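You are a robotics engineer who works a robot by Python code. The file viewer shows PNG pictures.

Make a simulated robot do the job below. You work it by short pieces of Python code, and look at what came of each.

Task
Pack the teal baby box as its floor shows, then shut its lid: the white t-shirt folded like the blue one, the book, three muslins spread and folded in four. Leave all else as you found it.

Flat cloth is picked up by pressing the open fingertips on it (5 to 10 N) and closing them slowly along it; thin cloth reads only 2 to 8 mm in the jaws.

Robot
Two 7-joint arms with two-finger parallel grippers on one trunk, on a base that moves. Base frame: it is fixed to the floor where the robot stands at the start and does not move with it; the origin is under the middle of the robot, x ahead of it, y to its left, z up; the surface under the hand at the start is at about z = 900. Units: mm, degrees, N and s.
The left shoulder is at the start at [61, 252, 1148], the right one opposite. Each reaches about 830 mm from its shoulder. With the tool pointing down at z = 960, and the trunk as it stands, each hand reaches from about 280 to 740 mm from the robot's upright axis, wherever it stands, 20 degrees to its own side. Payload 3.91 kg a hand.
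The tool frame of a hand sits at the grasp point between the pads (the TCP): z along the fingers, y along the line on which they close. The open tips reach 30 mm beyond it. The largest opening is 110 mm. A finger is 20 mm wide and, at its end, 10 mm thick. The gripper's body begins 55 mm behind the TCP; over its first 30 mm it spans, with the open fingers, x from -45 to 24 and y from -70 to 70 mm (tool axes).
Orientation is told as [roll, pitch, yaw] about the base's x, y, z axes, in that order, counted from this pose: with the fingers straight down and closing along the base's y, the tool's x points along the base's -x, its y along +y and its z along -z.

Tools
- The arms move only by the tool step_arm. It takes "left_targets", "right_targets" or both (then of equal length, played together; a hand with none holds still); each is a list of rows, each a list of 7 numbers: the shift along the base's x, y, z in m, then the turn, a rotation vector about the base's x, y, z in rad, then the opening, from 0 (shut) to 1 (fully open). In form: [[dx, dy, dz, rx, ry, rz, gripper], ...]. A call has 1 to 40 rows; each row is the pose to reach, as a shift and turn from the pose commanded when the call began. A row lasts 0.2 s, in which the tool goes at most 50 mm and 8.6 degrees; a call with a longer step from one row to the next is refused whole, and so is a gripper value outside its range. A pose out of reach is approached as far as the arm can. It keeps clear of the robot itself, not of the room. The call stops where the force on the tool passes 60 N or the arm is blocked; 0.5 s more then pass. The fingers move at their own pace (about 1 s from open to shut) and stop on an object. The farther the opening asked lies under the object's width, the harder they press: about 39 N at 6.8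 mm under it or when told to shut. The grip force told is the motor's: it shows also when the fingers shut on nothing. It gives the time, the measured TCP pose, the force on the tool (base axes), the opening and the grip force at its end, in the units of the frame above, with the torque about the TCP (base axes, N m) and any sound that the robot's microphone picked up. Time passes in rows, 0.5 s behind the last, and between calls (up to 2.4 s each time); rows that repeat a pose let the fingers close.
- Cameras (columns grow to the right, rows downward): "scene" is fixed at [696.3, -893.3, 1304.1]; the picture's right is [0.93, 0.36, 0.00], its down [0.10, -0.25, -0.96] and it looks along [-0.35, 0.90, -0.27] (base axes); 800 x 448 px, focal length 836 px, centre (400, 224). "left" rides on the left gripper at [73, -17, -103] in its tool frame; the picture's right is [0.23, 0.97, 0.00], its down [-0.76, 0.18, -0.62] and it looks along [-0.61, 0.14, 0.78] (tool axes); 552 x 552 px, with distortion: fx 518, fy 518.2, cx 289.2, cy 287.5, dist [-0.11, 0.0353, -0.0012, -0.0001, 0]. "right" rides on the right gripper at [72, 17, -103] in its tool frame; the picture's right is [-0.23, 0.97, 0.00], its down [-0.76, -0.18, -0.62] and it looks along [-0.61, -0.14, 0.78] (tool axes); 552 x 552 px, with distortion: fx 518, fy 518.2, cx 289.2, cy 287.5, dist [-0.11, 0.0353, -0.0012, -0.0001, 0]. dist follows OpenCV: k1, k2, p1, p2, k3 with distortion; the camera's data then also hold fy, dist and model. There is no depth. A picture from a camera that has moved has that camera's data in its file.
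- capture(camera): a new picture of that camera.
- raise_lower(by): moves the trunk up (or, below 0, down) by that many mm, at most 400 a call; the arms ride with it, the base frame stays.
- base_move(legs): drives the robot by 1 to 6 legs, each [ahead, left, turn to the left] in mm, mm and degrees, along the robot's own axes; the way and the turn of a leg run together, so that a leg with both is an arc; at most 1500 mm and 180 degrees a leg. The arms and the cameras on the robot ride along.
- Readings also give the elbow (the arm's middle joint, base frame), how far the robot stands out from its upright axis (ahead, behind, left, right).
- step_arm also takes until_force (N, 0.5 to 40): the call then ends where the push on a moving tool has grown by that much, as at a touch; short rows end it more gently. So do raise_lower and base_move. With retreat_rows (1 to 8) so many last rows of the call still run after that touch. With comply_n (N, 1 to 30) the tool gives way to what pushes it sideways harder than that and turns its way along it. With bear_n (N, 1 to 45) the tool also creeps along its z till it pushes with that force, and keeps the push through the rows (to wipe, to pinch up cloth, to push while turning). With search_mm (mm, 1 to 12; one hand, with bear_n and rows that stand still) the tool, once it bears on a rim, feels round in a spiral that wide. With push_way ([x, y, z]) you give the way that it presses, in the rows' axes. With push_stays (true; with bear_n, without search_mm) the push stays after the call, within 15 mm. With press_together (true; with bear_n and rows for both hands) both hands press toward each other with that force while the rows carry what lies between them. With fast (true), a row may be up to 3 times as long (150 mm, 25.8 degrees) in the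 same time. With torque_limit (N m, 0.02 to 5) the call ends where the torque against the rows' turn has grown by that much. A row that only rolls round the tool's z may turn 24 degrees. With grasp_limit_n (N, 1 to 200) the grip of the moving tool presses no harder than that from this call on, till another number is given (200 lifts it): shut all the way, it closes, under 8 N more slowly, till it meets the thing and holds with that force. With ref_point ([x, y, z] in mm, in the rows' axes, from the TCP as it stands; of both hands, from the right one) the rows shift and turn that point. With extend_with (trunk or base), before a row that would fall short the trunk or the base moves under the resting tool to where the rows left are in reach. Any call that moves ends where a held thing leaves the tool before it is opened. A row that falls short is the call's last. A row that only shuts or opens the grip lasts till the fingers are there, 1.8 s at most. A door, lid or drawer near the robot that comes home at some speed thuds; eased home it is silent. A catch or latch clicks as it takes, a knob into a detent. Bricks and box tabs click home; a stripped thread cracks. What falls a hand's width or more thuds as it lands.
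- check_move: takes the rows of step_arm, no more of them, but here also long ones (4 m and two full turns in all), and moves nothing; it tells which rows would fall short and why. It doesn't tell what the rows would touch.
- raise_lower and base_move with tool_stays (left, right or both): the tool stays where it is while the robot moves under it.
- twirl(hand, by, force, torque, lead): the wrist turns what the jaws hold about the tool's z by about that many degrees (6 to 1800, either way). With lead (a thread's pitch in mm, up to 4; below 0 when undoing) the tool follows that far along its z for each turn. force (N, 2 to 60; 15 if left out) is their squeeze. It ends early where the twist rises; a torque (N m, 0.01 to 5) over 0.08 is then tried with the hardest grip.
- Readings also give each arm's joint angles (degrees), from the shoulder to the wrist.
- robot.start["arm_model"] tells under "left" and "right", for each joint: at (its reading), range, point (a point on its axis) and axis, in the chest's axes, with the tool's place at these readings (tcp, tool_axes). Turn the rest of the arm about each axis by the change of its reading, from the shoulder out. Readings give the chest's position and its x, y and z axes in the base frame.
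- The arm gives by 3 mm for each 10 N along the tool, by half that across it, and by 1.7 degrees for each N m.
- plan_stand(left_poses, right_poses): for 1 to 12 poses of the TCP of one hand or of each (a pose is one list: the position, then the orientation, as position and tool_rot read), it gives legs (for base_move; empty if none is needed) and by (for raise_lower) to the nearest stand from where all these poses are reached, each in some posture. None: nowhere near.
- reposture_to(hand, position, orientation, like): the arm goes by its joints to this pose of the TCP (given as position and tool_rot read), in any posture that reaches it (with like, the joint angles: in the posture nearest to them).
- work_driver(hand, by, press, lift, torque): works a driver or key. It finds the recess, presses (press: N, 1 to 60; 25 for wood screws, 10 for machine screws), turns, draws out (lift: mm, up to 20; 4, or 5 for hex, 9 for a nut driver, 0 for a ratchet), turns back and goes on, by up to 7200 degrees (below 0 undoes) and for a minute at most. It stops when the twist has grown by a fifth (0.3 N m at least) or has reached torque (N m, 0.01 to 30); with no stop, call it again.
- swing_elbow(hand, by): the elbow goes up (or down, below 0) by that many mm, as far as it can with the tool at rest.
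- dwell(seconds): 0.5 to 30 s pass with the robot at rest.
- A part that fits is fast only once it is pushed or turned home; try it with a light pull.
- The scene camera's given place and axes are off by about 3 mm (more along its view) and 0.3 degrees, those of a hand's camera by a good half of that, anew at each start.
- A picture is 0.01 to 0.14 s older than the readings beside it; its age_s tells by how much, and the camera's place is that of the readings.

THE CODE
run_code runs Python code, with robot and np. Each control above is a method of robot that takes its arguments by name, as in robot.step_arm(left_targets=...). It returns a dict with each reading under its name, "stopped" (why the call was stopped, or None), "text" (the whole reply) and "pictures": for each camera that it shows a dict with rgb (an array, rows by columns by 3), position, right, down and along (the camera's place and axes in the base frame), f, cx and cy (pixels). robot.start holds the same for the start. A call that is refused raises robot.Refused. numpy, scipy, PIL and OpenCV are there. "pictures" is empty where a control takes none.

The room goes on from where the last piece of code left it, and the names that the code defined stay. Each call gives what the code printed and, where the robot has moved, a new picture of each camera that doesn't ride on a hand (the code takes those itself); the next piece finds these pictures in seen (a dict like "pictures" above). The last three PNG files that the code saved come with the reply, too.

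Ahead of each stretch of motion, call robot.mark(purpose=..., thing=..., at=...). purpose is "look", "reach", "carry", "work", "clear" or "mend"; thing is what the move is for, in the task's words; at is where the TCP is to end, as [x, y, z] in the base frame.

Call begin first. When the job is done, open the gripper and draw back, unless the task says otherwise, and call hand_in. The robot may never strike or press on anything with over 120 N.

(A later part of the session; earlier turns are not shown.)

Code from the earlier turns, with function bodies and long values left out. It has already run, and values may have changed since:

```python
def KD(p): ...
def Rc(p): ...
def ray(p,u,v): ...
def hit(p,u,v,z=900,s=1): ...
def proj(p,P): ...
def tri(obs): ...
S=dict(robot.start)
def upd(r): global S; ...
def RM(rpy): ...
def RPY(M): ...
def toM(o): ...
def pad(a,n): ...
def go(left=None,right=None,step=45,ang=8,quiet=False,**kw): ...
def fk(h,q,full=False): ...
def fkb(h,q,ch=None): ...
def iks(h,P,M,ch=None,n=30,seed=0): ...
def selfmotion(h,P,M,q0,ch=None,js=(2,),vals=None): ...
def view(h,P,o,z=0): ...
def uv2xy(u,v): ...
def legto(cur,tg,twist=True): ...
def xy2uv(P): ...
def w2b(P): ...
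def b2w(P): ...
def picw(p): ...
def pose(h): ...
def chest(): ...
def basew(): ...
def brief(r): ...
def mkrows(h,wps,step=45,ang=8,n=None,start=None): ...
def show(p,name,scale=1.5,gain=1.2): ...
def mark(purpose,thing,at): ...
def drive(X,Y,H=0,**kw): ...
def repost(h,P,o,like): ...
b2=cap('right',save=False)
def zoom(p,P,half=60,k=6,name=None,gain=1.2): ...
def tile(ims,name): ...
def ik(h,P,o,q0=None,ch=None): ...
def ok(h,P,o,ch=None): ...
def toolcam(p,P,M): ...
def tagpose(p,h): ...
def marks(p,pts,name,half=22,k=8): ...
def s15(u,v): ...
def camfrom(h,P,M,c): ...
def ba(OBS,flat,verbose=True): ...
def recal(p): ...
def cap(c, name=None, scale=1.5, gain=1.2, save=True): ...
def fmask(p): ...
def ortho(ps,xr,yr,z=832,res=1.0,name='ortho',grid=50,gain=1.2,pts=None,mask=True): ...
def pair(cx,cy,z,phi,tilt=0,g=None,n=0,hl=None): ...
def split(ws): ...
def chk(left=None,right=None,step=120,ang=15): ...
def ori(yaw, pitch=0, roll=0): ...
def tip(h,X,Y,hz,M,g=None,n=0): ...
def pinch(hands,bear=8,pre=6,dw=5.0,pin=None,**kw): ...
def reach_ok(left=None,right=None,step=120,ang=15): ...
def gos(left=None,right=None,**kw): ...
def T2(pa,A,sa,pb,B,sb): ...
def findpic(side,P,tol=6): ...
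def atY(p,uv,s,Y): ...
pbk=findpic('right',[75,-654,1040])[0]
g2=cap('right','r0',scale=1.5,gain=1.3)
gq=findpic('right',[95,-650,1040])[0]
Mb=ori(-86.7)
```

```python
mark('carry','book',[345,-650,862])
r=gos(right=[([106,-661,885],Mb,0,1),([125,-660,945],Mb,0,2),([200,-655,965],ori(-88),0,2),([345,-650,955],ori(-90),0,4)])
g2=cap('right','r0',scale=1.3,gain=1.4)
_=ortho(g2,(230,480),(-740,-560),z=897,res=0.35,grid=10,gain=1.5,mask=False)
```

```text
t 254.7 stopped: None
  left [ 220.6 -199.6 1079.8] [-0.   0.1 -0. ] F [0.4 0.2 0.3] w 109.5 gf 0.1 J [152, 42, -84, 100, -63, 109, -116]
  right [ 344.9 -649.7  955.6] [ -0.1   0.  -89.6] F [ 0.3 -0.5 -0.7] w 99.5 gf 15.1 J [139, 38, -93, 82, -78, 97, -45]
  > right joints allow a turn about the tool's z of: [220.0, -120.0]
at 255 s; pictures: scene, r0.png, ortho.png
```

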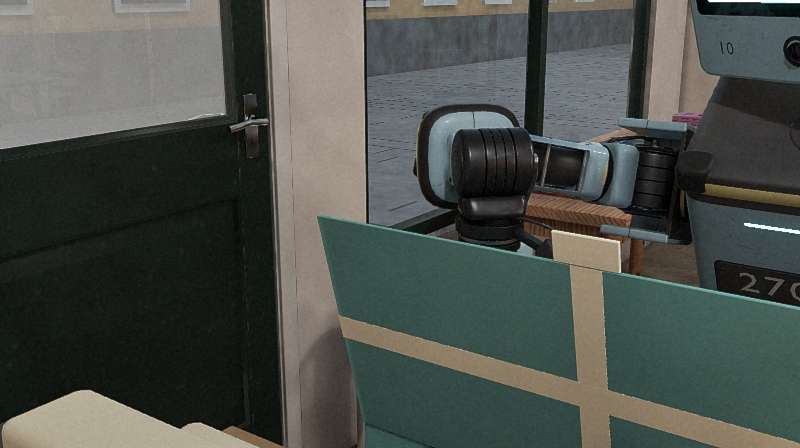

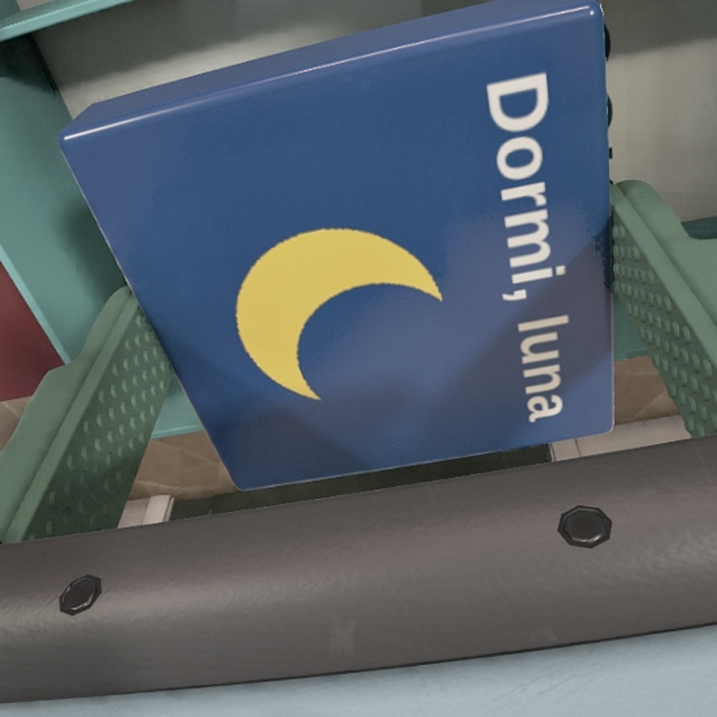

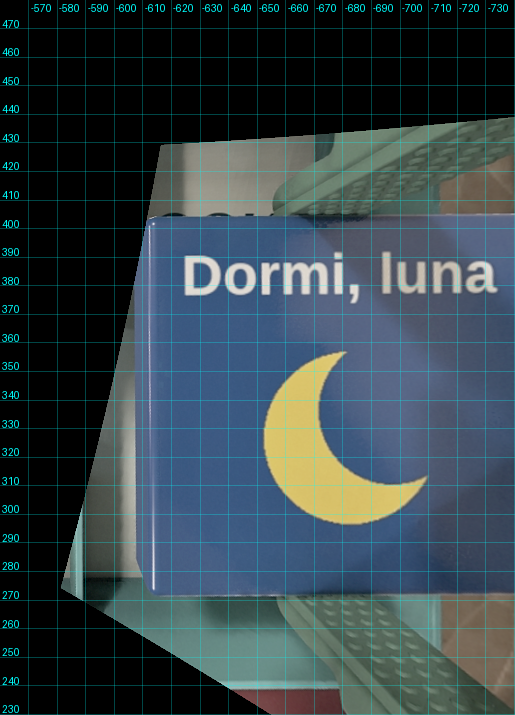

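```python
r=gos(right=[([345,-647,920],ori(-90),0,1),([345,-647,875],ori(-90),0,3)],quiet=True); print(r['stopped'],pose('right')[0],S['right_force'])
assert r['stopped'] is None and abs(S['right_force'][2])<3
r=go(right=[([345,-647,850],None,0,8)],until_force=3)
```

```text
None [ 345.73669064 -647.02451509  874.5       ] [-0.5, -0.3, -0.9]
t 257.4 stopped: stopped in row 5 (right hand): the force on the tool changed by as much as was asked; the commanded pose now lies on the row's line, as far along as the tool got
  left [ 220.5 -199.5 1079.7] [-0.   0.1 -0. ] F [0.2 0.3 0.3] w 109.5 gf 0.0 J [152, 42, -84, 100, -63, 109, -116]
  right [ 344.1 -646.8  863.9] [ -0.2   0.  -90.2] F [ 0.3 -0.7  0.1] w 99.5 gf 15.2 J [130, 39, -95, 86, -84, 88, -43]
  > right joints allow a turn about the tool's z of: [210.0, -120.0]
  > stopped in row 5 (right hand): the force on the tool changed by as much as was asked; the commanded pose now lies on the row's line, as far along as the tool got
at 257 s; pictures: scene
```

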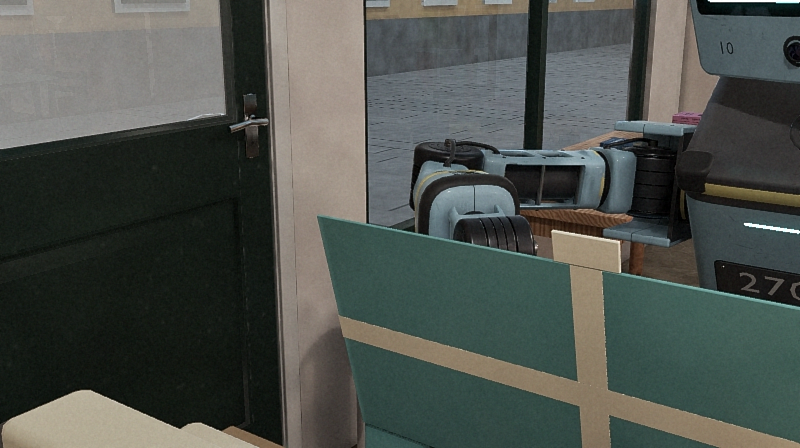

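```python
mark('clear','book',[345,-647,1000])
P,M=pose('right')
r=gos(right=[(P,None,1.0,2),(P+[0,0,45],None,1.0,2),(P+[-10,10,130],None,1.0,2)],grasp_limit_n=30)
g2=cap('right','r0',scale=0.8)
mark('reach','pink muslin',[140,-340,900])
r=gos(right=[([90,-470,1020],ori(45,0,6),1.0)],left=[([75,-240,1020],ori(-35,0,0),1.0,12)])
h1=cap('left',scale=1.6); h2=cap('right',scale=1.6)
```

```text
t 259.3 stopped: None
  left [ 220.5 -199.5 1079.6] [-0.   0.1 -0. ] F [0.  0.3 0.4] w 109.5 gf 0.0 J [152, 42, -84, 100, -63, 109, -116]
  right [ 334.9 -637.3  994.2] [ -0.2   0.1 -90. ] F [ 0.3 -0.4  0.4] w 109.9 gf 0.1 J [141, 36, -89, 82, -77, 102, -42]
  > right joints allow a turn about the tool's z of: [220.0, -130.0]
t 263.2 stopped: None
  left [  75.1 -240.  1019.9] [ -0.2   0.  -34.8] F [0.4 0.3 0.4] w 109.5 gf 0.1 J [149, 46, -77, 133, -55, 99, -122]
  right [  89.7 -470.4 1019.7] [ 4.3 -4.7 44.8] F [ 0.5 -0.5  0.6] w 109.9 gf 0.1 J [139, 26, -69, 124, -64, 97, -121]
  > left joints allow a turn about the tool's z of: [60.0, -300.0]
  > right joints allow a turn about the tool's z of: [300.0, -50.0]
at 263 s; pictures: scene, r0.png, left.png, right.png
```

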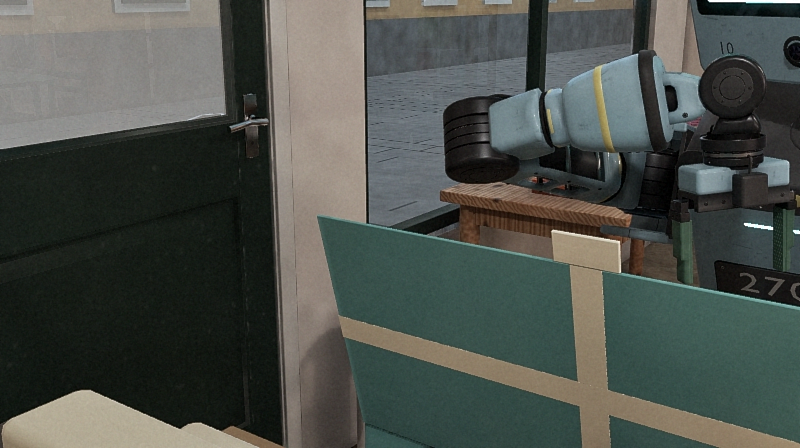

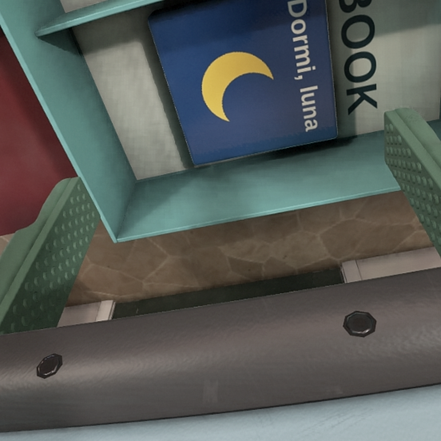

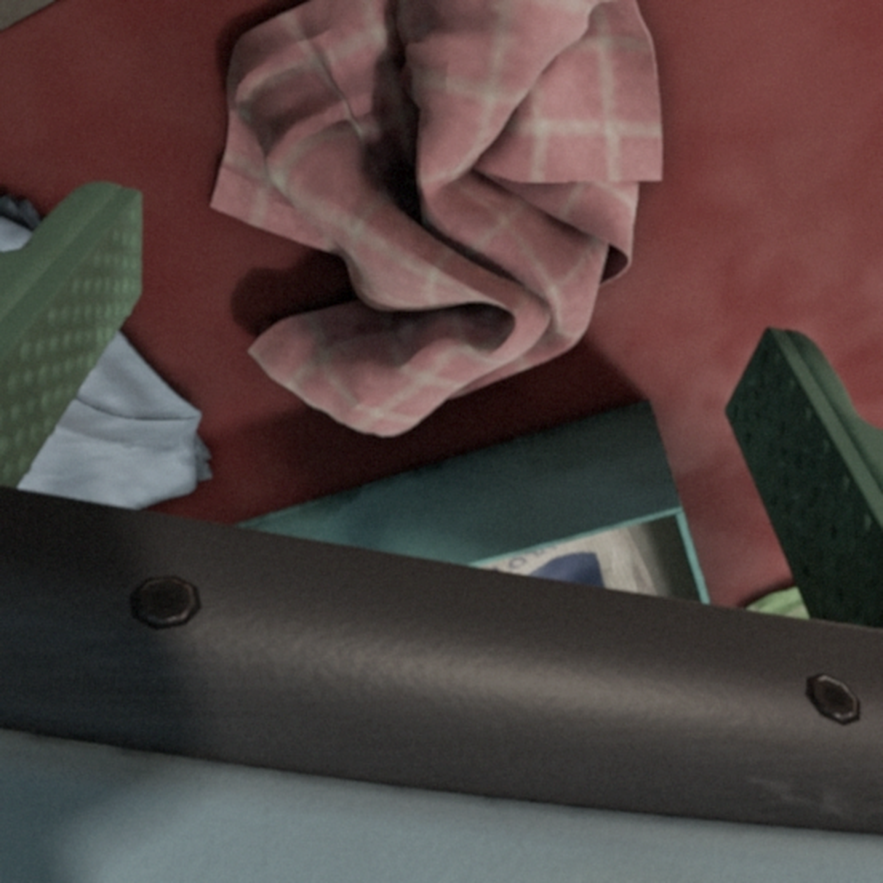

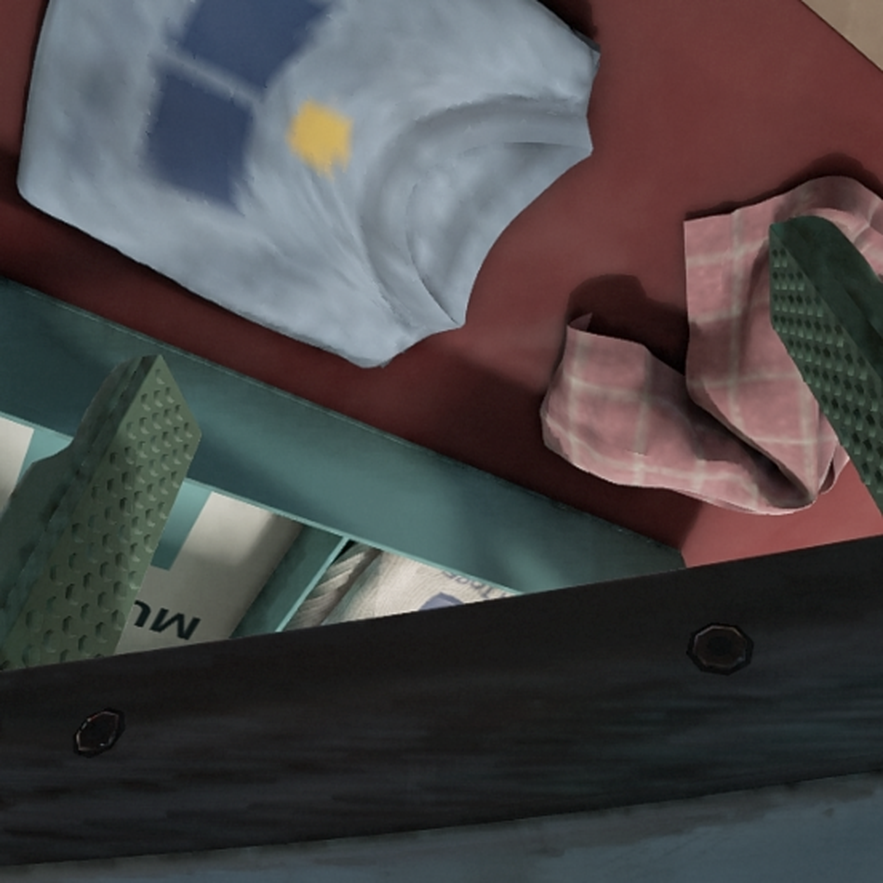

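```python
pb=findpic('right',[90,-339,1080])[0]; pc=findpic('right',[90,-299,1060])[0]
def TN(obs):
    X,e=tri([(p,(u+.5)/s-.5,(v+.5)/s-.5) for p,s,u,v in obs]); return X.round(1),e
print('A',TN([(h1,1.6,210,207),(h2,1.6,684,222),(pb,1.4,393,32)]))
print('C',TN([(h1,1.6,248,351),(h2,1.6,567,327),(pb,1.4,288,112),(pc,1.5,45,61)]))
print('C2',TN([(h2,1.6,591,313),(pb,1.4,313,112),(pc,1.5,78,46)]))
print('B',TN([(h1,1.6,662,180),(pb,1.4,555,314),(pc,1.5,457,188)]))
print('flap far',TN([(h1,1.6,385,435),(h2,1.6,545,440)]))
tile([zoom(h2,[150,-350,840],50,5,gain=1.6),zoom(pc,[150,-340,840],50,5,gain=1.6),zoom(h1,[150,-340,840],50,5,gain=1.6)],'z')
```

```text
A (array([  87.1, -348. ,  831.2]), [1.3, 0.9, 1.4])
C (array([ 144.8, -362.8,  839. ]), [2.5, 1.8, 1.9, 1.4])
C2 (array([ 141.8, -351.1,  823.7]), [0.3, 0.7, 0.6])
B (array([ 131.3, -191.5,  849.3]), [1.6, 0.8, 1.1])
flap far (array([ 204.3, -332.7,  833.6]), [1.6, 1.6])
at 263 s; pictures: z.png
```

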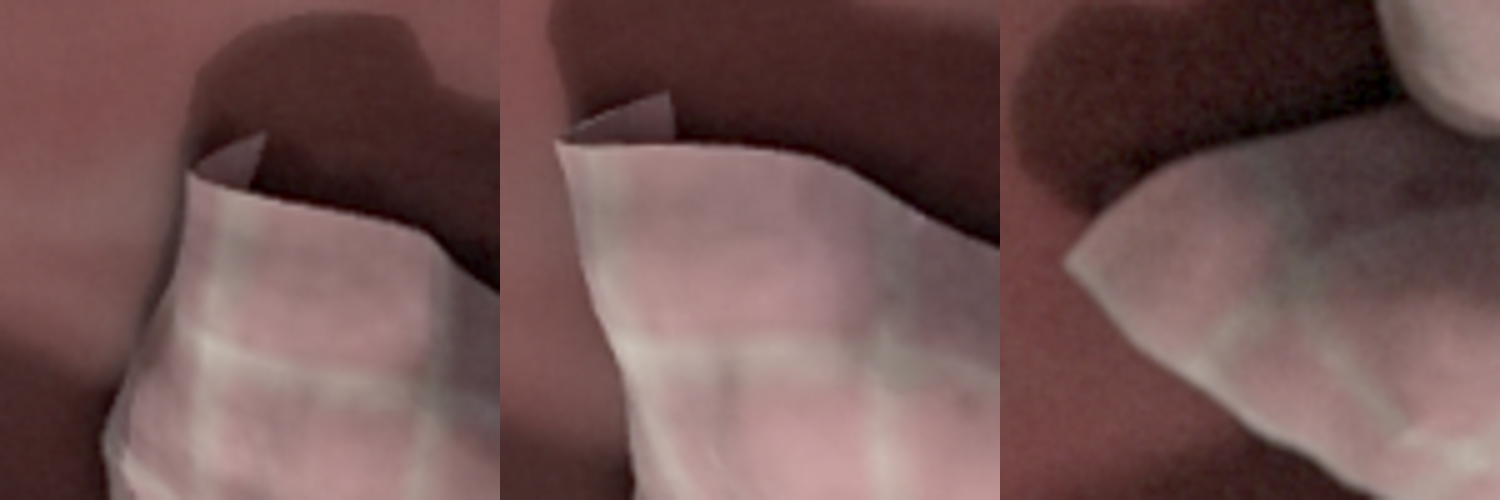

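```python
pd=findpic('right',[100,-200,1030])[0]
tile([zoom(pd,[131,-191,845],60,4,gain=1.6),zoom(pb,[131,-191,845],60,4,gain=1.6),zoom(recal(b2),[131,-191,845],60,4,gain=1.6)],'z')
print([p['position'].round() for p in(pd,pb,recal(b2))])
_=ortho(h1,(20,220),(-390,-160),z=845,res=0.3,grid=20,gain=1.6)
```

```text
[array([  35., -251., 1128.]), array([  34., -390., 1183.]), array([ -21., -125., 1139.])]
at 263 s; pictures: z.png, ortho.png
```

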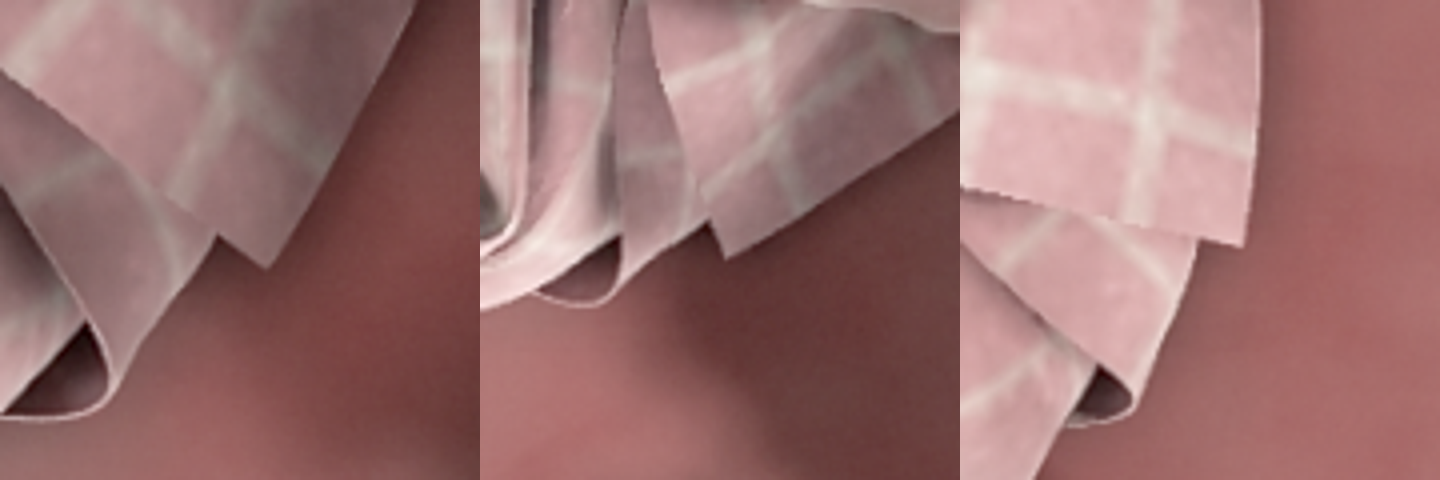

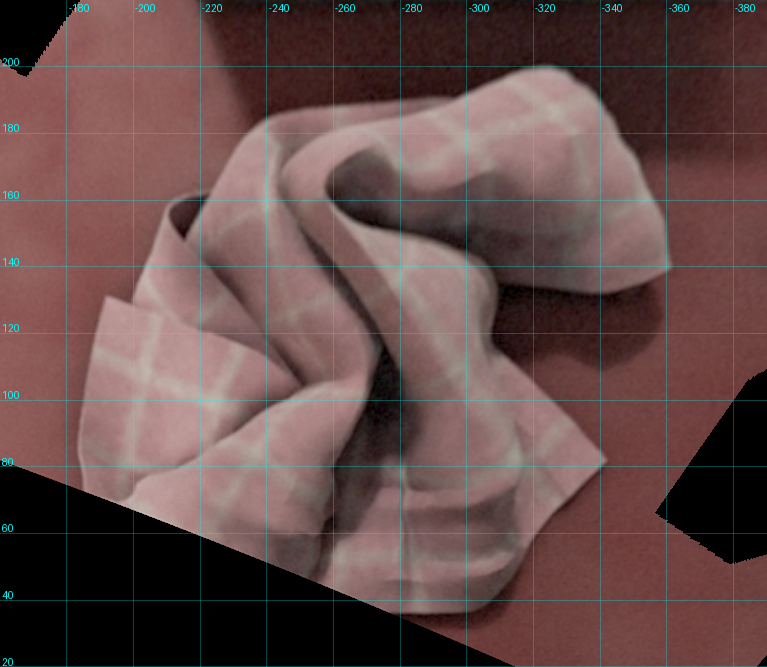

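```python
mark('reach','pink muslin',[150,-356,850])
L=[tip('left',120,-310,130,ori(-10),0.6,8),tip('left',149,-356,60,ori(0),0.28,4),tip('left',149,-356,35,ori(0),0.28,2)]
Rr=[([110,-560,1020],ori(-40),0.8),([120,-570,1000],ori(-130),0.5)]
r=gos(left=L,right=Rr)
h1=cap('left',scale=1.2,gain=1.5)
_=ortho(h1,(100,220),(-420,-290),z=838,res=0.25,grid=10,gain=1.6,mask=False,pts=[(139,-341),(159,-341),(139,-371),(159,-371)])
```

```text
t 268.1 stopped: None
  left [ 148.8 -355.9  883. ] [ 0.3  0.2 -0.2] F [ 0.2 -0.1  0.3] w 31.1 gf 0.0 J [139, 23, -97, 119, -78, 82, -85]
  right [ 120.1 -569.8 1000.3] [-1.000e-01  4.000e-01 -1.304e+02] F [ 0.2 -0.6  0.5] w 55.1 gf 0.0 J [153, 44, -89, 127, -60, 92, 34]
  > left joints allow a turn about the tool's z of: [80.0, -270.0]
  > right joints allow a turn about the tool's z of: [140.0, -210.0]
at 268 s; pictures: scene, left.png, ortho.png
```

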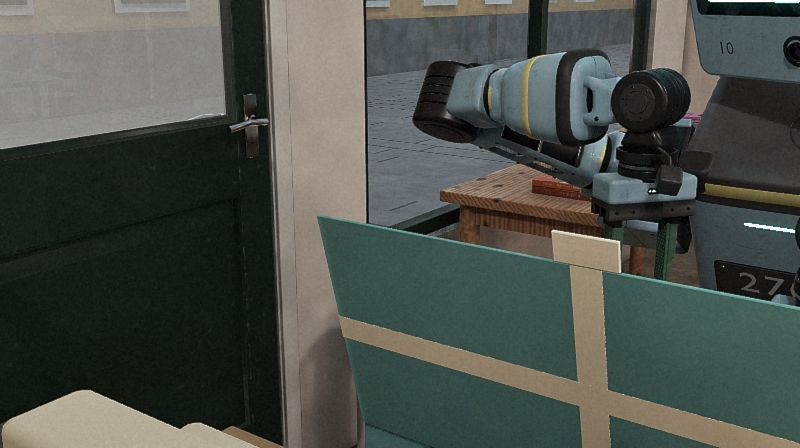

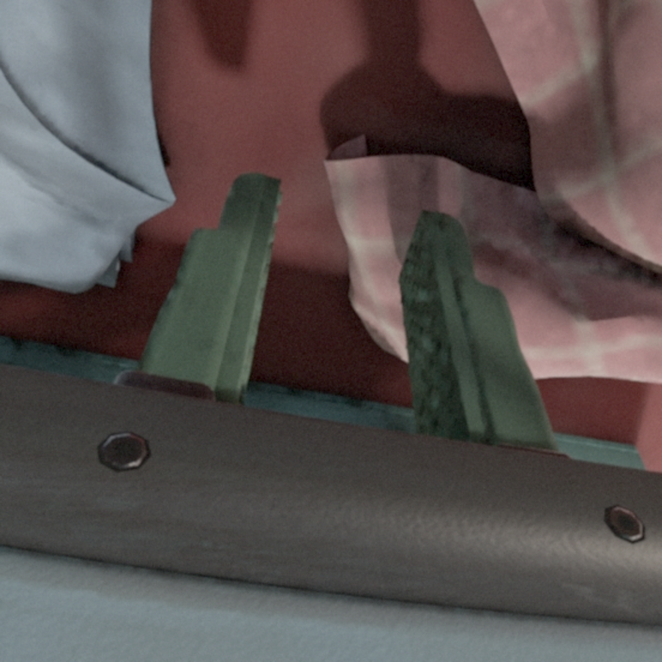

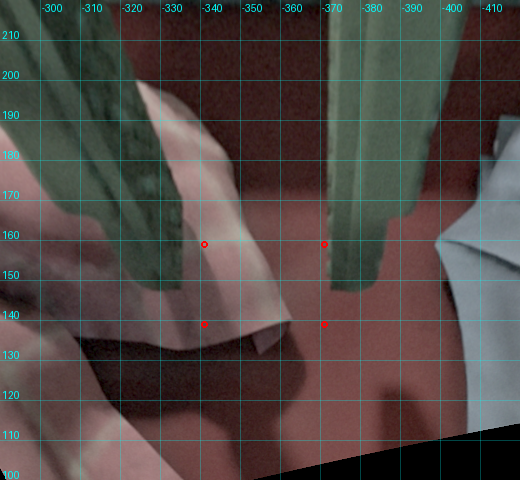

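```python
r=gos(left=[tip('left',146,-353,10,ori(0),0.28,2)],quiet=True)
mark('work','pink muslin',[200,-170,960])
r=pinch(['left'],bear=6,pre=4,dw=5,pin={'left':[0,1,0]},grasp_limit_n=30)
assert S['left_width']>0.8
L=[tip('left',150,-342,25,ori(0),0,2),tip('left',170,-310,80,ori(30),0,3),tip('left',195,-240,110,ori(70),0,4),tip('left',200,-170,110,ori(90),0,3)]
Rr=[([120,-565,1000],ori(-140),0.5,4),([110,-450,980],ori(-179.5),0.3,8)]
r=gos(left=L,right=Rr)
h1=cap('left',scale=1.0,gain=1.5); h2=cap('right',scale=1.4,gain=1.5)
```

```text
t 271.4 stopped: None
  left [ 146.1 -345.9  848.2] [ 0.  -0.3 -0.2] F [0.  0.2 5.6] w 1.9 gf 39.3 J [135, 25, -99, 122, -84, 80, -84]
  right [ 119.8 -569.9 1000.2] [-1.000e-01  4.000e-01 -1.302e+02] F [ 0.2 -0.6  0.5] w 55.1 gf 0.1 J [153, 44, -89, 127, -60, 92, 34]
  > left_mean force: [0.04, -0.08, 5.8]
  > right_mean force: [-0.61, -0.11, 0.51]
  > left joints allow a turn about the tool's z of: [80.0, -270.0]
t 274.9 stopped: None
  left [ 200.1 -169.8  955.8] [ 0.   0.2 90.3] F [0.4 0.1 0.4] w 1.9 gf 39.4 J [151, 53, -102, 118, -70, 91, -26]
  right [ 110.7 -449.9  979.7] [   0.3   -0.2 -179.4] F [ 0.2 -0.8  0.7] w 32.9 gf 0.0 J [151, 21, -90, 119, -62, 86, 96]
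  > left joints allow a turn about the tool's z of: [150.0, -200.0]
  > right joints allow a turn about the tool's z of: [80.0, -280.0]
at 275 s; pictures: scene, left.png, right.png
```

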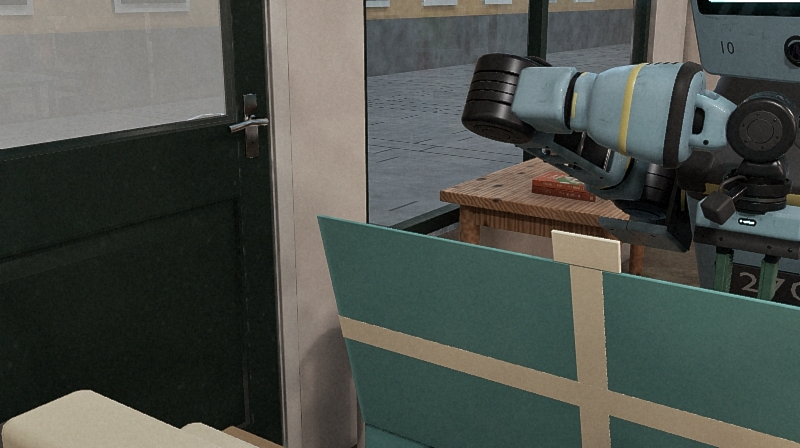

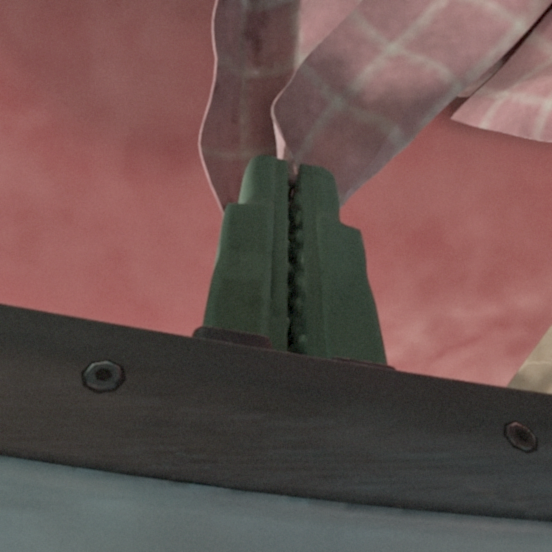

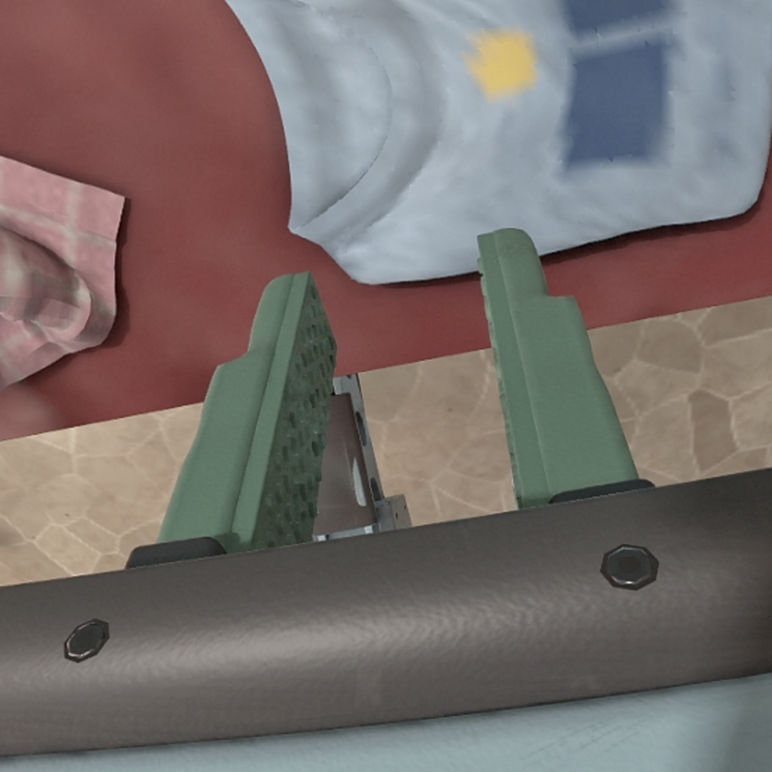

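```python
A=hit(h2,126,197,828,1.4); E1=hit(h2,0,156,832,1.4); E2=hit(h2,115,300,828,1.4); print(A.round(1),E1.round(),E2.round())
def unit(v): v=np.array(v,float); return v/np.linalg.norm(v)
d=unit(unit((E1-A)[:2])+unit((E2-A)[:2])); print(d,np.degrees(np.arctan2(d[1],d[0])))
def yaw_for(d,lo,hi):
    y=np.degrees(np.arctan2(d[1],d[0]))-90
    return [y+k*180 for k in range(-3,4) if lo<=y+k*180<=hi]
print(yaw_for(d,-230,55))
yw=yaw_for(d,-230,-120)[0]; c=A[:2]+d*15
mark('reach','pink muslin',[c[0],c[1],855])
r=gos(right=[tip('right',c[0],c[1],70,ori(yw),0.245,3),tip('right',c[0],c[1],25,ori(yw),0.245,2)])
h2=cap('right',scale=1.0,gain=1.5)
_=ortho(h2,(c[0]-60,c[0]+60),(c[1]-60,c[1]+60),z=828,res=0.25,grid=10,gain=1.6,mask=False,pts=[c-d*13.5,c+d*13.5])
```

```text
[ 101.8 -343.   828. ] [ 129. -307.  832.] [  62. -319.  828.]
[-0.19581972  0.98063991] 101.29261360962492
[np.float64(-168.70738639037506), np.float64(11.292613609624922)]
t 276.4 stopped: None
  left [ 199.7 -169.6  955.8] [-0.1  0.2 90.1] F [0.5 0.1 0.4] w 1.9 gf 39.2 J [151, 53, -102, 118, -70, 91, -26]
  right [  98.3 -328.   879.2] [-1.000e-01 -2.000e-01 -1.689e+02] F [ 0.3 -0.3  0.5] w 26.6 gf 0.0 J [142, -1, -97, 107, -74, 77, 94]
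  > right joints allow a turn about the tool's z of: [90.0, -270.0]
at 276 s; pictures: scene, right.png, ortho.png
```

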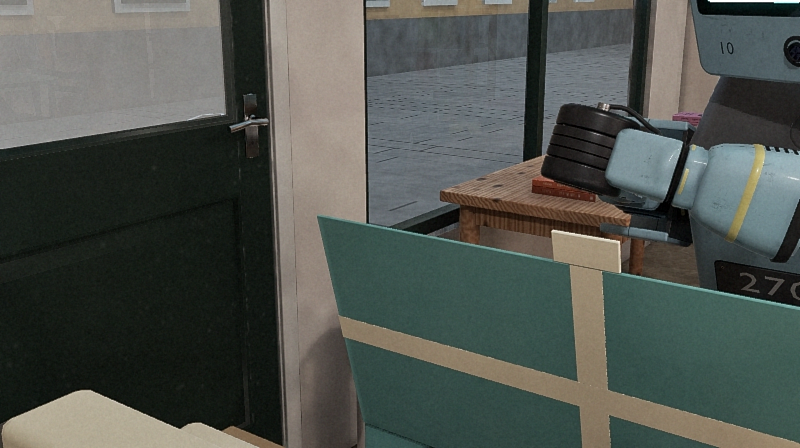

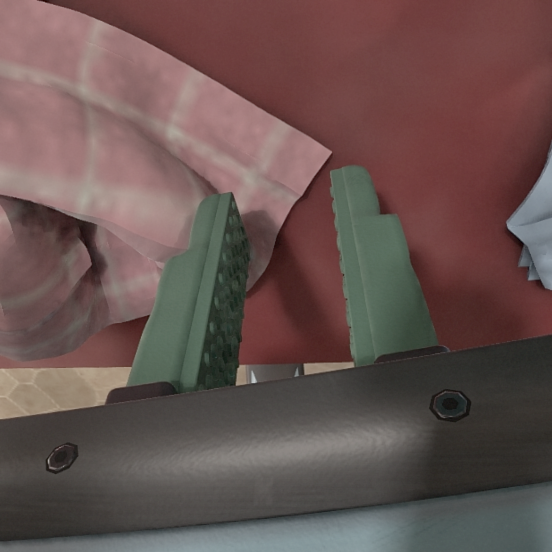

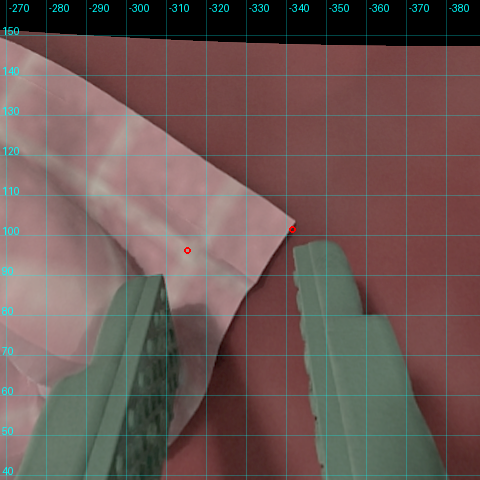

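```python
r=gos(right=[tip('right',c[0]+1,c[1],8,ori(yw),0.245,2)],quiet=True)
mark('work','pink muslin',[20,-440,1170])
r=pinch(['right'],bear=6,pre=4,dw=5,pin={'right':[d[0],d[1],0]},grasp_limit_n=30)
assert S['right_width']>0.8
L=[tip('left',195,-165,125,ori(90),0,3),tip('left',150,-150,200,ori(90),0,4),tip('left',90,-150,280,ori(90),0,4)]
Rr=[tip('right',98,-322,50,ori(yw+10),0,3),tip('right',95,-345,180,ori(-125),0,4),tip('right',90,-370,274,ori(-90),0,4)]
r=gos(left=L,right=Rr)
h1=cap('left',scale=1.0,gain=1.5); h2=cap('right',scale=1.0,gain=1.5)
```

```text
t 279.5 stopped: None
  left [ 199.6 -169.8  955.8] [-0.1  0.2 90.1] F [-0.1 -0.   0.1] w 1.9 gf 39.4 J [151, 53, -102, 118, -70, 91, -26]
  right [  99.  -323.4  854.1] [   0.     0.4 -168.6] F [ 0.5 -0.9  5.9] w 1.1 gf 39.1 J [140, -2, -100, 107, -77, 75, 95]
  > left_mean force: [0.17, -0.28, 0.22]
  > right_mean force: [-0.89, -0.3, 5.96]
  > right joints allow a turn about the tool's z of: [80.0, -270.0]
13 right hand would fall short: row 12, 13 (row 12: the arm would meet the robot's body; short by 7.0 mm and 3.0 degrees; the last pose is in reach with the trunk moved by 50.0 mm; with extend_with the robot looks for a place from which the rows are in reach)
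Traceback (most recent call last):
  File "code95", line 8, in <module>
    r=gos(left=L,right=Rr)
  File "code47", line 12, in gos
    if not reach_ok(left,right,kw.get('step',45),kw.get('ang',8)): raise RuntimeError('out of reach, not moved')
                                                                   ^^^^^^^^^^^^^^^^^^^^^^^^^^^^^^^^^^^^^^^^^^^^^
RuntimeError: out of reach, not moved
at 280 s; pictures: scene
```

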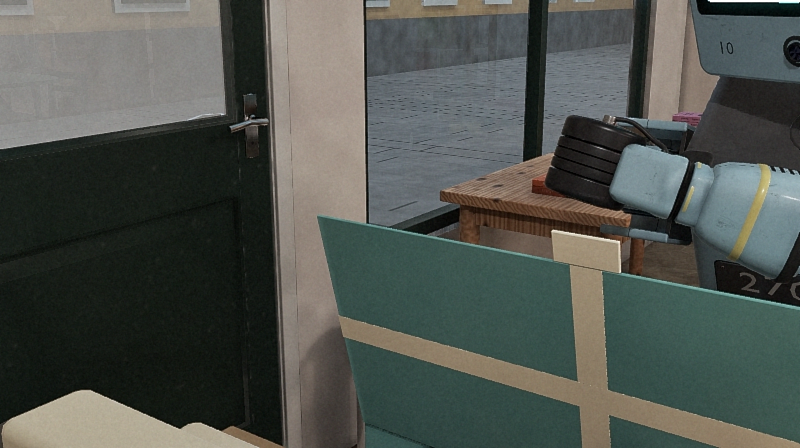

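```python
L=[tip('left',195,-165,125,ori(90),0,3),tip('left',165,-160,190,ori(90),0,4),tip('left',130,-165,236,ori(90),0,3)]
Rr=[tip('right',100,-322,50,ori(yw+10),0,3),tip('right',115,-350,160,ori(-125),0,4),tip('right',130,-385,230,ori(-90),0,3)]
r=gos(left=L,right=Rr)
r=drive(-300,-275,tool_stays='both')
r=drive(-335,5); brief(r)
h1=cap('left',scale=1.0,gain=1.5); h2=cap('right',scale=1.0,gain=1.5)
```

```text
t 282.6 stopped: None
  left [ 130.8 -164.9 1084.3] [ 0.1 -0.2 90.1] F [0.1 0.3 0. ] w 1.9 gf 39.3 J [160, 54, -85, 117, -54, 108, -19]
  right [ 129.7 -385.9 1082.9] [  0.2  -0.1 -90. ] F [ 0.3 -0.  -0.2] w 1.1 gf 39.1 J [149, 8, -73, 96, -62, 105, 6]
  > left joints allow a turn about the tool's z of: [150.0, -190.0]
  > right joints allow a turn about the tool's z of: [170.0, -180.0]
base [-3.064e+02 -2.760e+02 -1.000e-01] [490.0, 320.0, 460.0, 450.0] None
base [-3.35e+02  7.00e+00 -2.00e-01] [490.0, 320.0, 450.0, 450.0] None
t 290.0 stopped: None
  left [ 101.   116.9 1083.8] [ 0.  -0.3 89.9] F [ 0.1 -0.2  0.3] w 1.9 gf 38.8 J [156, 29, -87, 101, -57, 102, -14]
  right [ 100.5 -103.  1082. ] [  0.   -0.1 -90.2] F [ 0.3 -0.3  0.6] w 1.1 gf 38.6 J [145, 28, -72, 101, -64, 111, -8]
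at 291 s; pictures: scene, left.png, right.png
```

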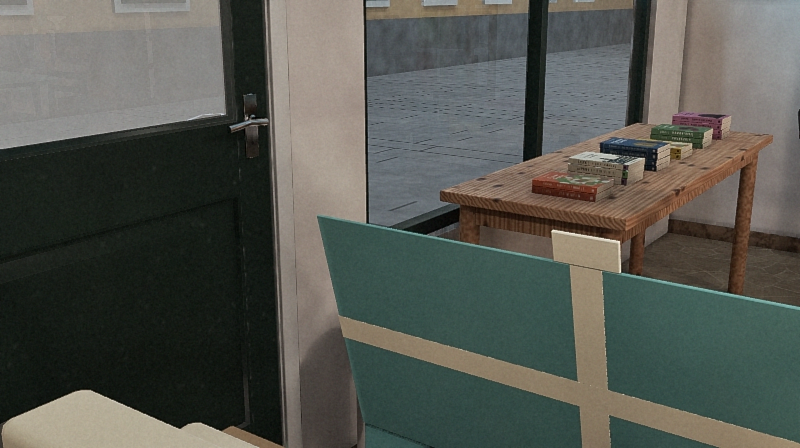

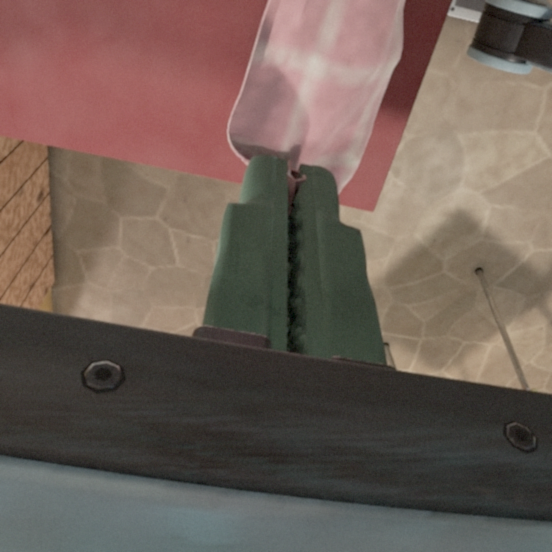

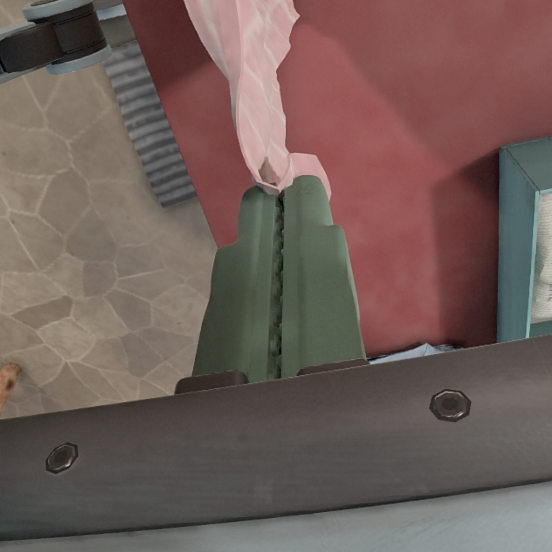

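```python
r=gos(left=[tip('left',40,120,266,ori(90),0,2),tip('left',-20,122,276,ori(90),0,2)],right=[tip('right',40,-106,260,ori(-90),0,2),tip('right',-20,-108,270,ori(-90),0,2)])
r=go(left=[tip('left',-20,162,276,ori(90),0,26)],right=[tip('right',-20,-148,270,ori(-90),0,26)],until_force=1.2)
print(pose('left')[0]-pose('right')[0])
h1=cap('left',scale=1.0,gain=1.5); h2=cap('right',scale=1.0,gain=1.5)
```

```text
4 left hand would fall short: row 3, 4 (row 3: the arm would meet the robot's body; short by 6.0 mm and 0.0 degrees; the last pose is in reach with the trunk moved by 100.0 mm; with extend_with the robot looks for a place from which the rows are in reach)
Traceback (most recent call last):
  File "code97", line 2, in <module>
    r=gos(left=[tip('left',40,120,266,ori(90),0,2),tip('left',-20,122,276,ori(90),0,2)],right=[tip('right',40,-106,260,ori(-90),0,2),tip('right',-20,-108,270,ori(-90),0,2)])
  File "code47", line 12, in gos
    if not reach_ok(left,right,kw.get('step',45),kw.get('ang',8)): raise RuntimeError('out of reach, not moved')
                                                                   ^^^^^^^^^^^^^^^^^^^^^^^^^^^^^^^^^^^^^^^^^^^^^
RuntimeError: out of reach, not moved
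at 291 s; pictures: scene
```

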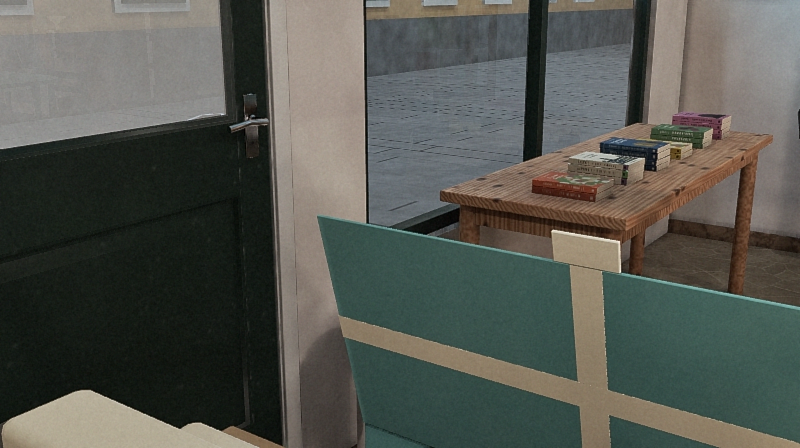

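```python
for X,hh,t in[(-25,276,10),(-35,260,12),(-35,240,15),(-25,290,8),(-40,220,15)]:
    print(X,hh,t,reach_ok(left=[tip('left',40,120,hh,ori(90,t/2),0,2),tip('left',X,122,hh,ori(90,t),0,2),tip('left',X,160,hh,ori(90,t),0,2)],right=[tip('right',40,-106,hh-6,ori(-90,t/2),0,2),tip('right',X,-108,hh-6,ori(-90,t),0,2),tip('right',X,-148,hh-6,ori(-90,t),0,2)]))
```

```text
6 left hand would fall short: row 4, 5, 6 (row 4: the arm would meet the robot's body; short by 25.0 mm and 2.0 degrees; another posture of the arm reaches the last pose; with extend_with the robot looks for a place from which the rows are in reach)
-25 276 10 False
6 left hand would fall short: row 4, 5, 6 (row 4: the arm would meet the robot's body; short by 25.0 mm and 2.0 degrees; another posture of the arm reaches the last pose; with extend_with the robot looks for a place from which the rows are in reach)
-35 260 12 False
6 left hand would fall short: row 4, 5, 6 (row 4: the arm would meet the robot's body; short by 7.0 mm and 1.0 degrees; another posture of the arm reaches the last pose; with extend_with the robot looks for a place from which the rows are in reach)
-35 240 15 False
6 left hand would fall short: row 4, 5, 6 (row 4: the arm would meet the robot's body; short by 34.0 mm and 2.0 degrees; another posture of the arm reaches the last pose; with extend_with the robot looks for a place from which the rows are in reach)
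-25 290 8 False
-40 220 15 True
at 291 s; pictures: scene
```

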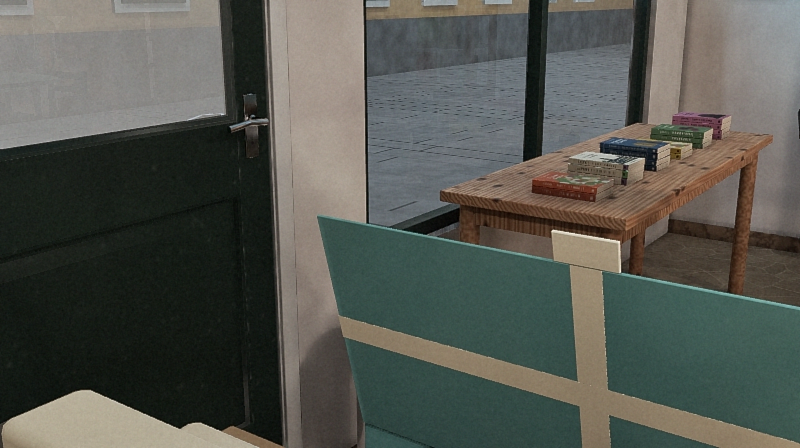

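```python
r=upd(robot.raise_lower(by=90)); brief(r)
hh=pose('left')[0][2]-848
r=gos(left=[tip('left',60,122,hh,ori(90,4),0,1),tip('left',-35,122,hh-12,ori(90,14),0,3)],right=[tip('right',60,-108,hh-6,ori(-90,4),0,1),tip('right',-35,-108,hh-18,ori(-90,14),0,3)])
r=go(left=[tip('left',-35,162,hh-12,ori(90,14),0,26)],right=[tip('right',-35,-148,hh-18,ori(-90,14),0,26)],until_force=1.2)
print(pose('left')[0]-pose('right')[0])
h1=cap('left',scale=1.0,gain=1.5); h2=cap('right',scale=1.0,gain=1.5)
```

```text
t 292.2 stopped: None
  left [ 101.6  117.6 1172.8] [ 0.   0.  89.8] F [0.2 0.1 0.3] w 1.9 gf 39.3 J [136, 26, -69, 98, -67, 115, -10]
  right [ 101.8 -102.7 1171. ] [ -0.1   0.  -90.3] F [ 0.5 -0.5  0.3] w 1.1 gf 39.0 J [136, 26, -68, 98, -67, 115, -9]
t 294.1 stopped: None
  left [ -28.3  121.7 1160.7] [13.8 -0.2 90.2] F [ 0.4 -1.2  0.2] w 1.9 gf 39.1 J [146, 33, -76, 116, -41, 103, 3]
  right [ -30.1 -106.9 1160.8] [-13.6  -0.1 -89.9] F [0.2 0.9 0.2] w 1.1 gf 38.6 J [146, 33, -76, 116, -41, 103, 3]
  > left joints allow a turn about the tool's z of: [70.0, -180.0]
  > right joints allow a turn about the tool's z of: [180.0, -180.0]
t 295.4 stopped: stopped in row 3 (right hand): the force on the tool changed by as much as was asked; the commanded pose now lies on the row's line, as far along as the tool got
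  left [ -28.9  123.3 1160.7] [13.8 -0.1 90.1] F [ 0.3 -2.   0.4] w 1.9 gf 39.0 J [146, 33, -76, 116, -41, 103, 3]
  right [ -29.5 -108.  1160.7] [-13.7   0.  -89.9] F [0.2 1.6 0.5] w 1.1 gf 38.8 J [145, 33, -76, 116, -41, 103, 3]
  > left joints allow a turn about the tool's z of: [70.0, -180.0]
  > right joints allow a turn about the tool's z of: [180.0, -180.0]
  > stopped in row 3 (right hand): the force on the tool changed by as much as was asked; the commanded pose now lies on the row's line, as far along as the tool got
[  0.60159205 231.31867215   0.        ]
at 297 s; pictures: scene, left.png, right.png
```

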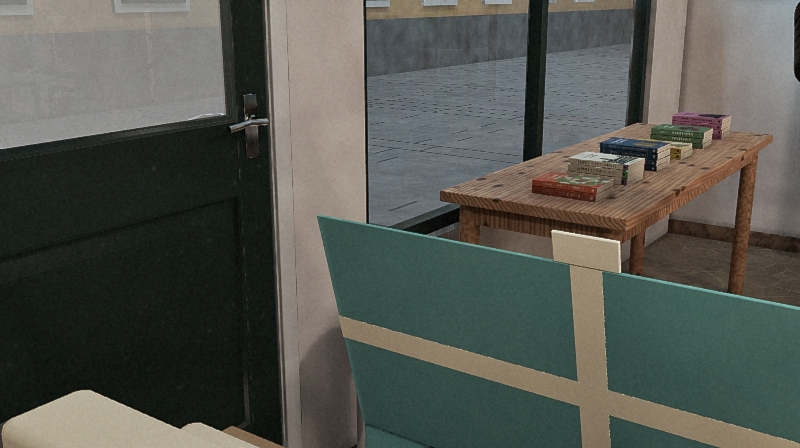

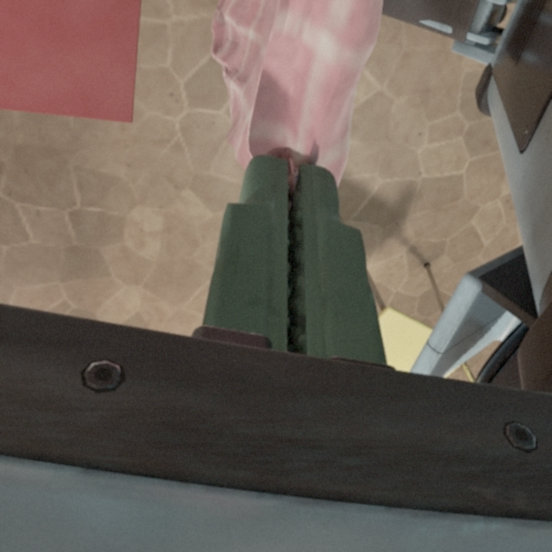

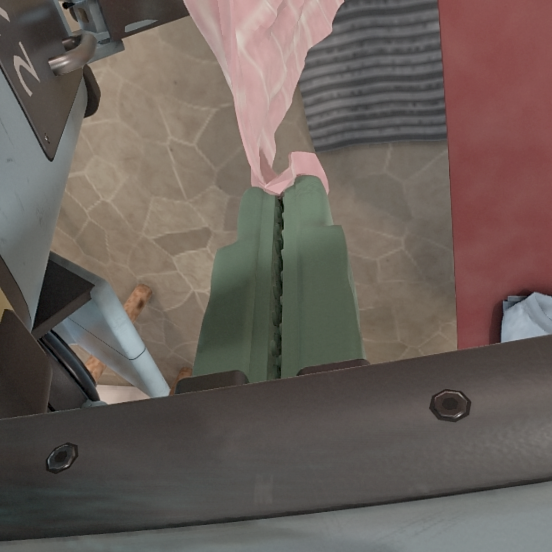

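```python
def both(X,yl,yr,hh,t=0,g=None,n=0,roll=0): return tip('left',X,yl,hh,ori(90,t,-roll),g,n),tip('right',X,yr,hh,ori(-90,t,roll),g,n)
r=upd(robot.raise_lower(by=-90))
mark('work','pink muslin',[310,120,865])
yl,yr=120,-105
ws=[both(-20,yl,yr,215,12,0,2),both(40,yl,yr,195,10,0,2),both(115,yl,yr,150,8,0,3),both(190,yl,yr,95,6,0,3),both(258,yl,yr,45,3,0,3),both(300,yl,yr,16,0,0,2),both(310,yl,yr,12,0,0,1)]
r=gos(**split(ws))
h1=cap('left',scale=1.0,gain=1.4); h2=cap('right',scale=1.0,gain=1.4)
```

```text
t 303.0 stopped: None
  left [310.2 119.9 859.8] [-0.2 -0.2 89.9] F [-0.  -0.2  0.5] w 1.9 gf 38.7 J [128, 16, -94, 62, -85, 89, -43]
  right [ 310.3 -104.4  865.6] [  0.2  -0.3 -90. ] F [-0.   0.1  0.4] w 1.1 gf 39.0 J [128, 15, -92, 62, -86, 90, -43]
  > left joints allow a turn about the tool's z of: [120.0, -220.0]
  > right joints allow a turn about the tool's z of: [210.0, -120.0]
at 303 s; pictures: scene, left.png, right.png
```

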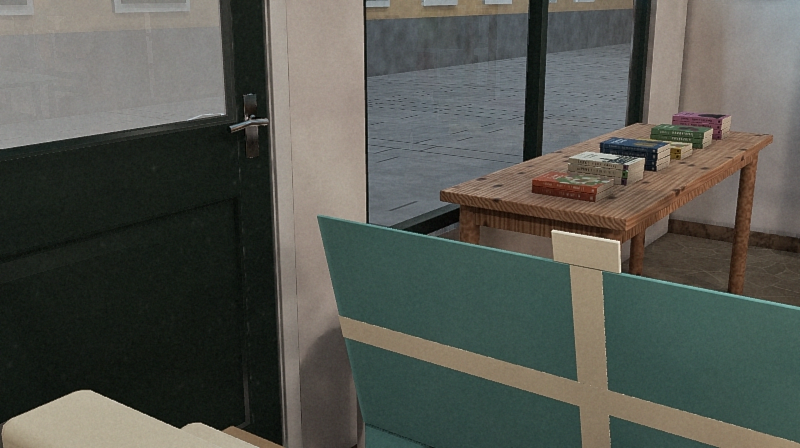

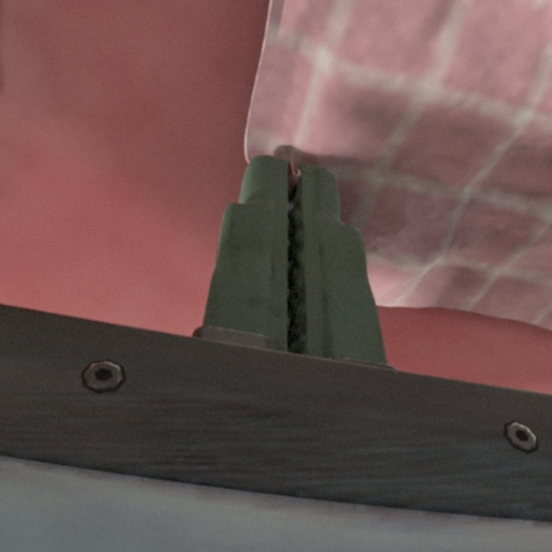

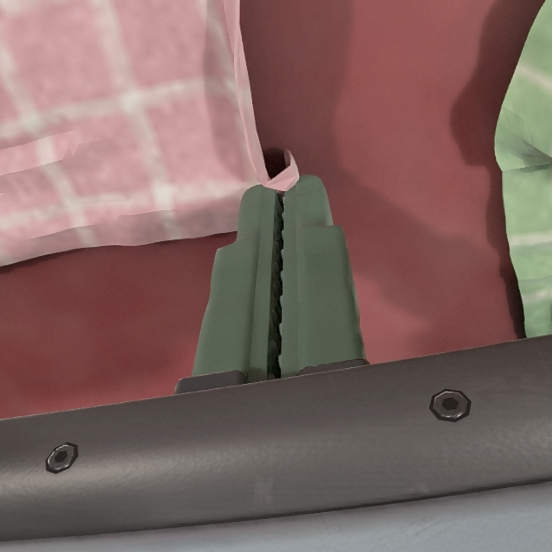

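```python
mark('clear','pink muslin',[50,110,1100])
ws=[both(311,yl,yr,12,0,0.25,2),both(320,yl+6,yr-6,35,0,0.3,2),both(300,yl,yr,100,0,0.5,2)]
a=split(ws); a['left'].append(([55,110,1100],[0,3,-12],1.0)); a['right'].append(([55,-100,1100],[0,3,12],1.0))
r=gos(**a)
h1=cap('left',save=False); h2=cap('right',save=False)
_=ortho([h1],(-20,400),(-220,260),z=824,res=0.6,name='oL'); _=ortho([h2],(-20,400),(-220,260),z=824,res=0.6,name='oR')
```

```text
t 307.3 stopped: None
  left [  55.6  110.2 1099.9] [  0.3   3.  -12.2] F [0.4 0.4 0. ] w 109.9 gf 0.0 J [149, 27, -72, 105, -55, 111, -104]
  right [  55.  -100.3 1099.5] [-0.2  3.2 12.1] F [0. 0. 0.] w 109.9 gf 0.0 J [150, 28, -73, 105, -55, 110, -105]
  > left joints allow a turn about the tool's z of: [70.0, -280.0]
  > right joints allow a turn about the tool's z of: [290.0, -70.0]
at 307 s; pictures: scene, oL.png, oR.png
```

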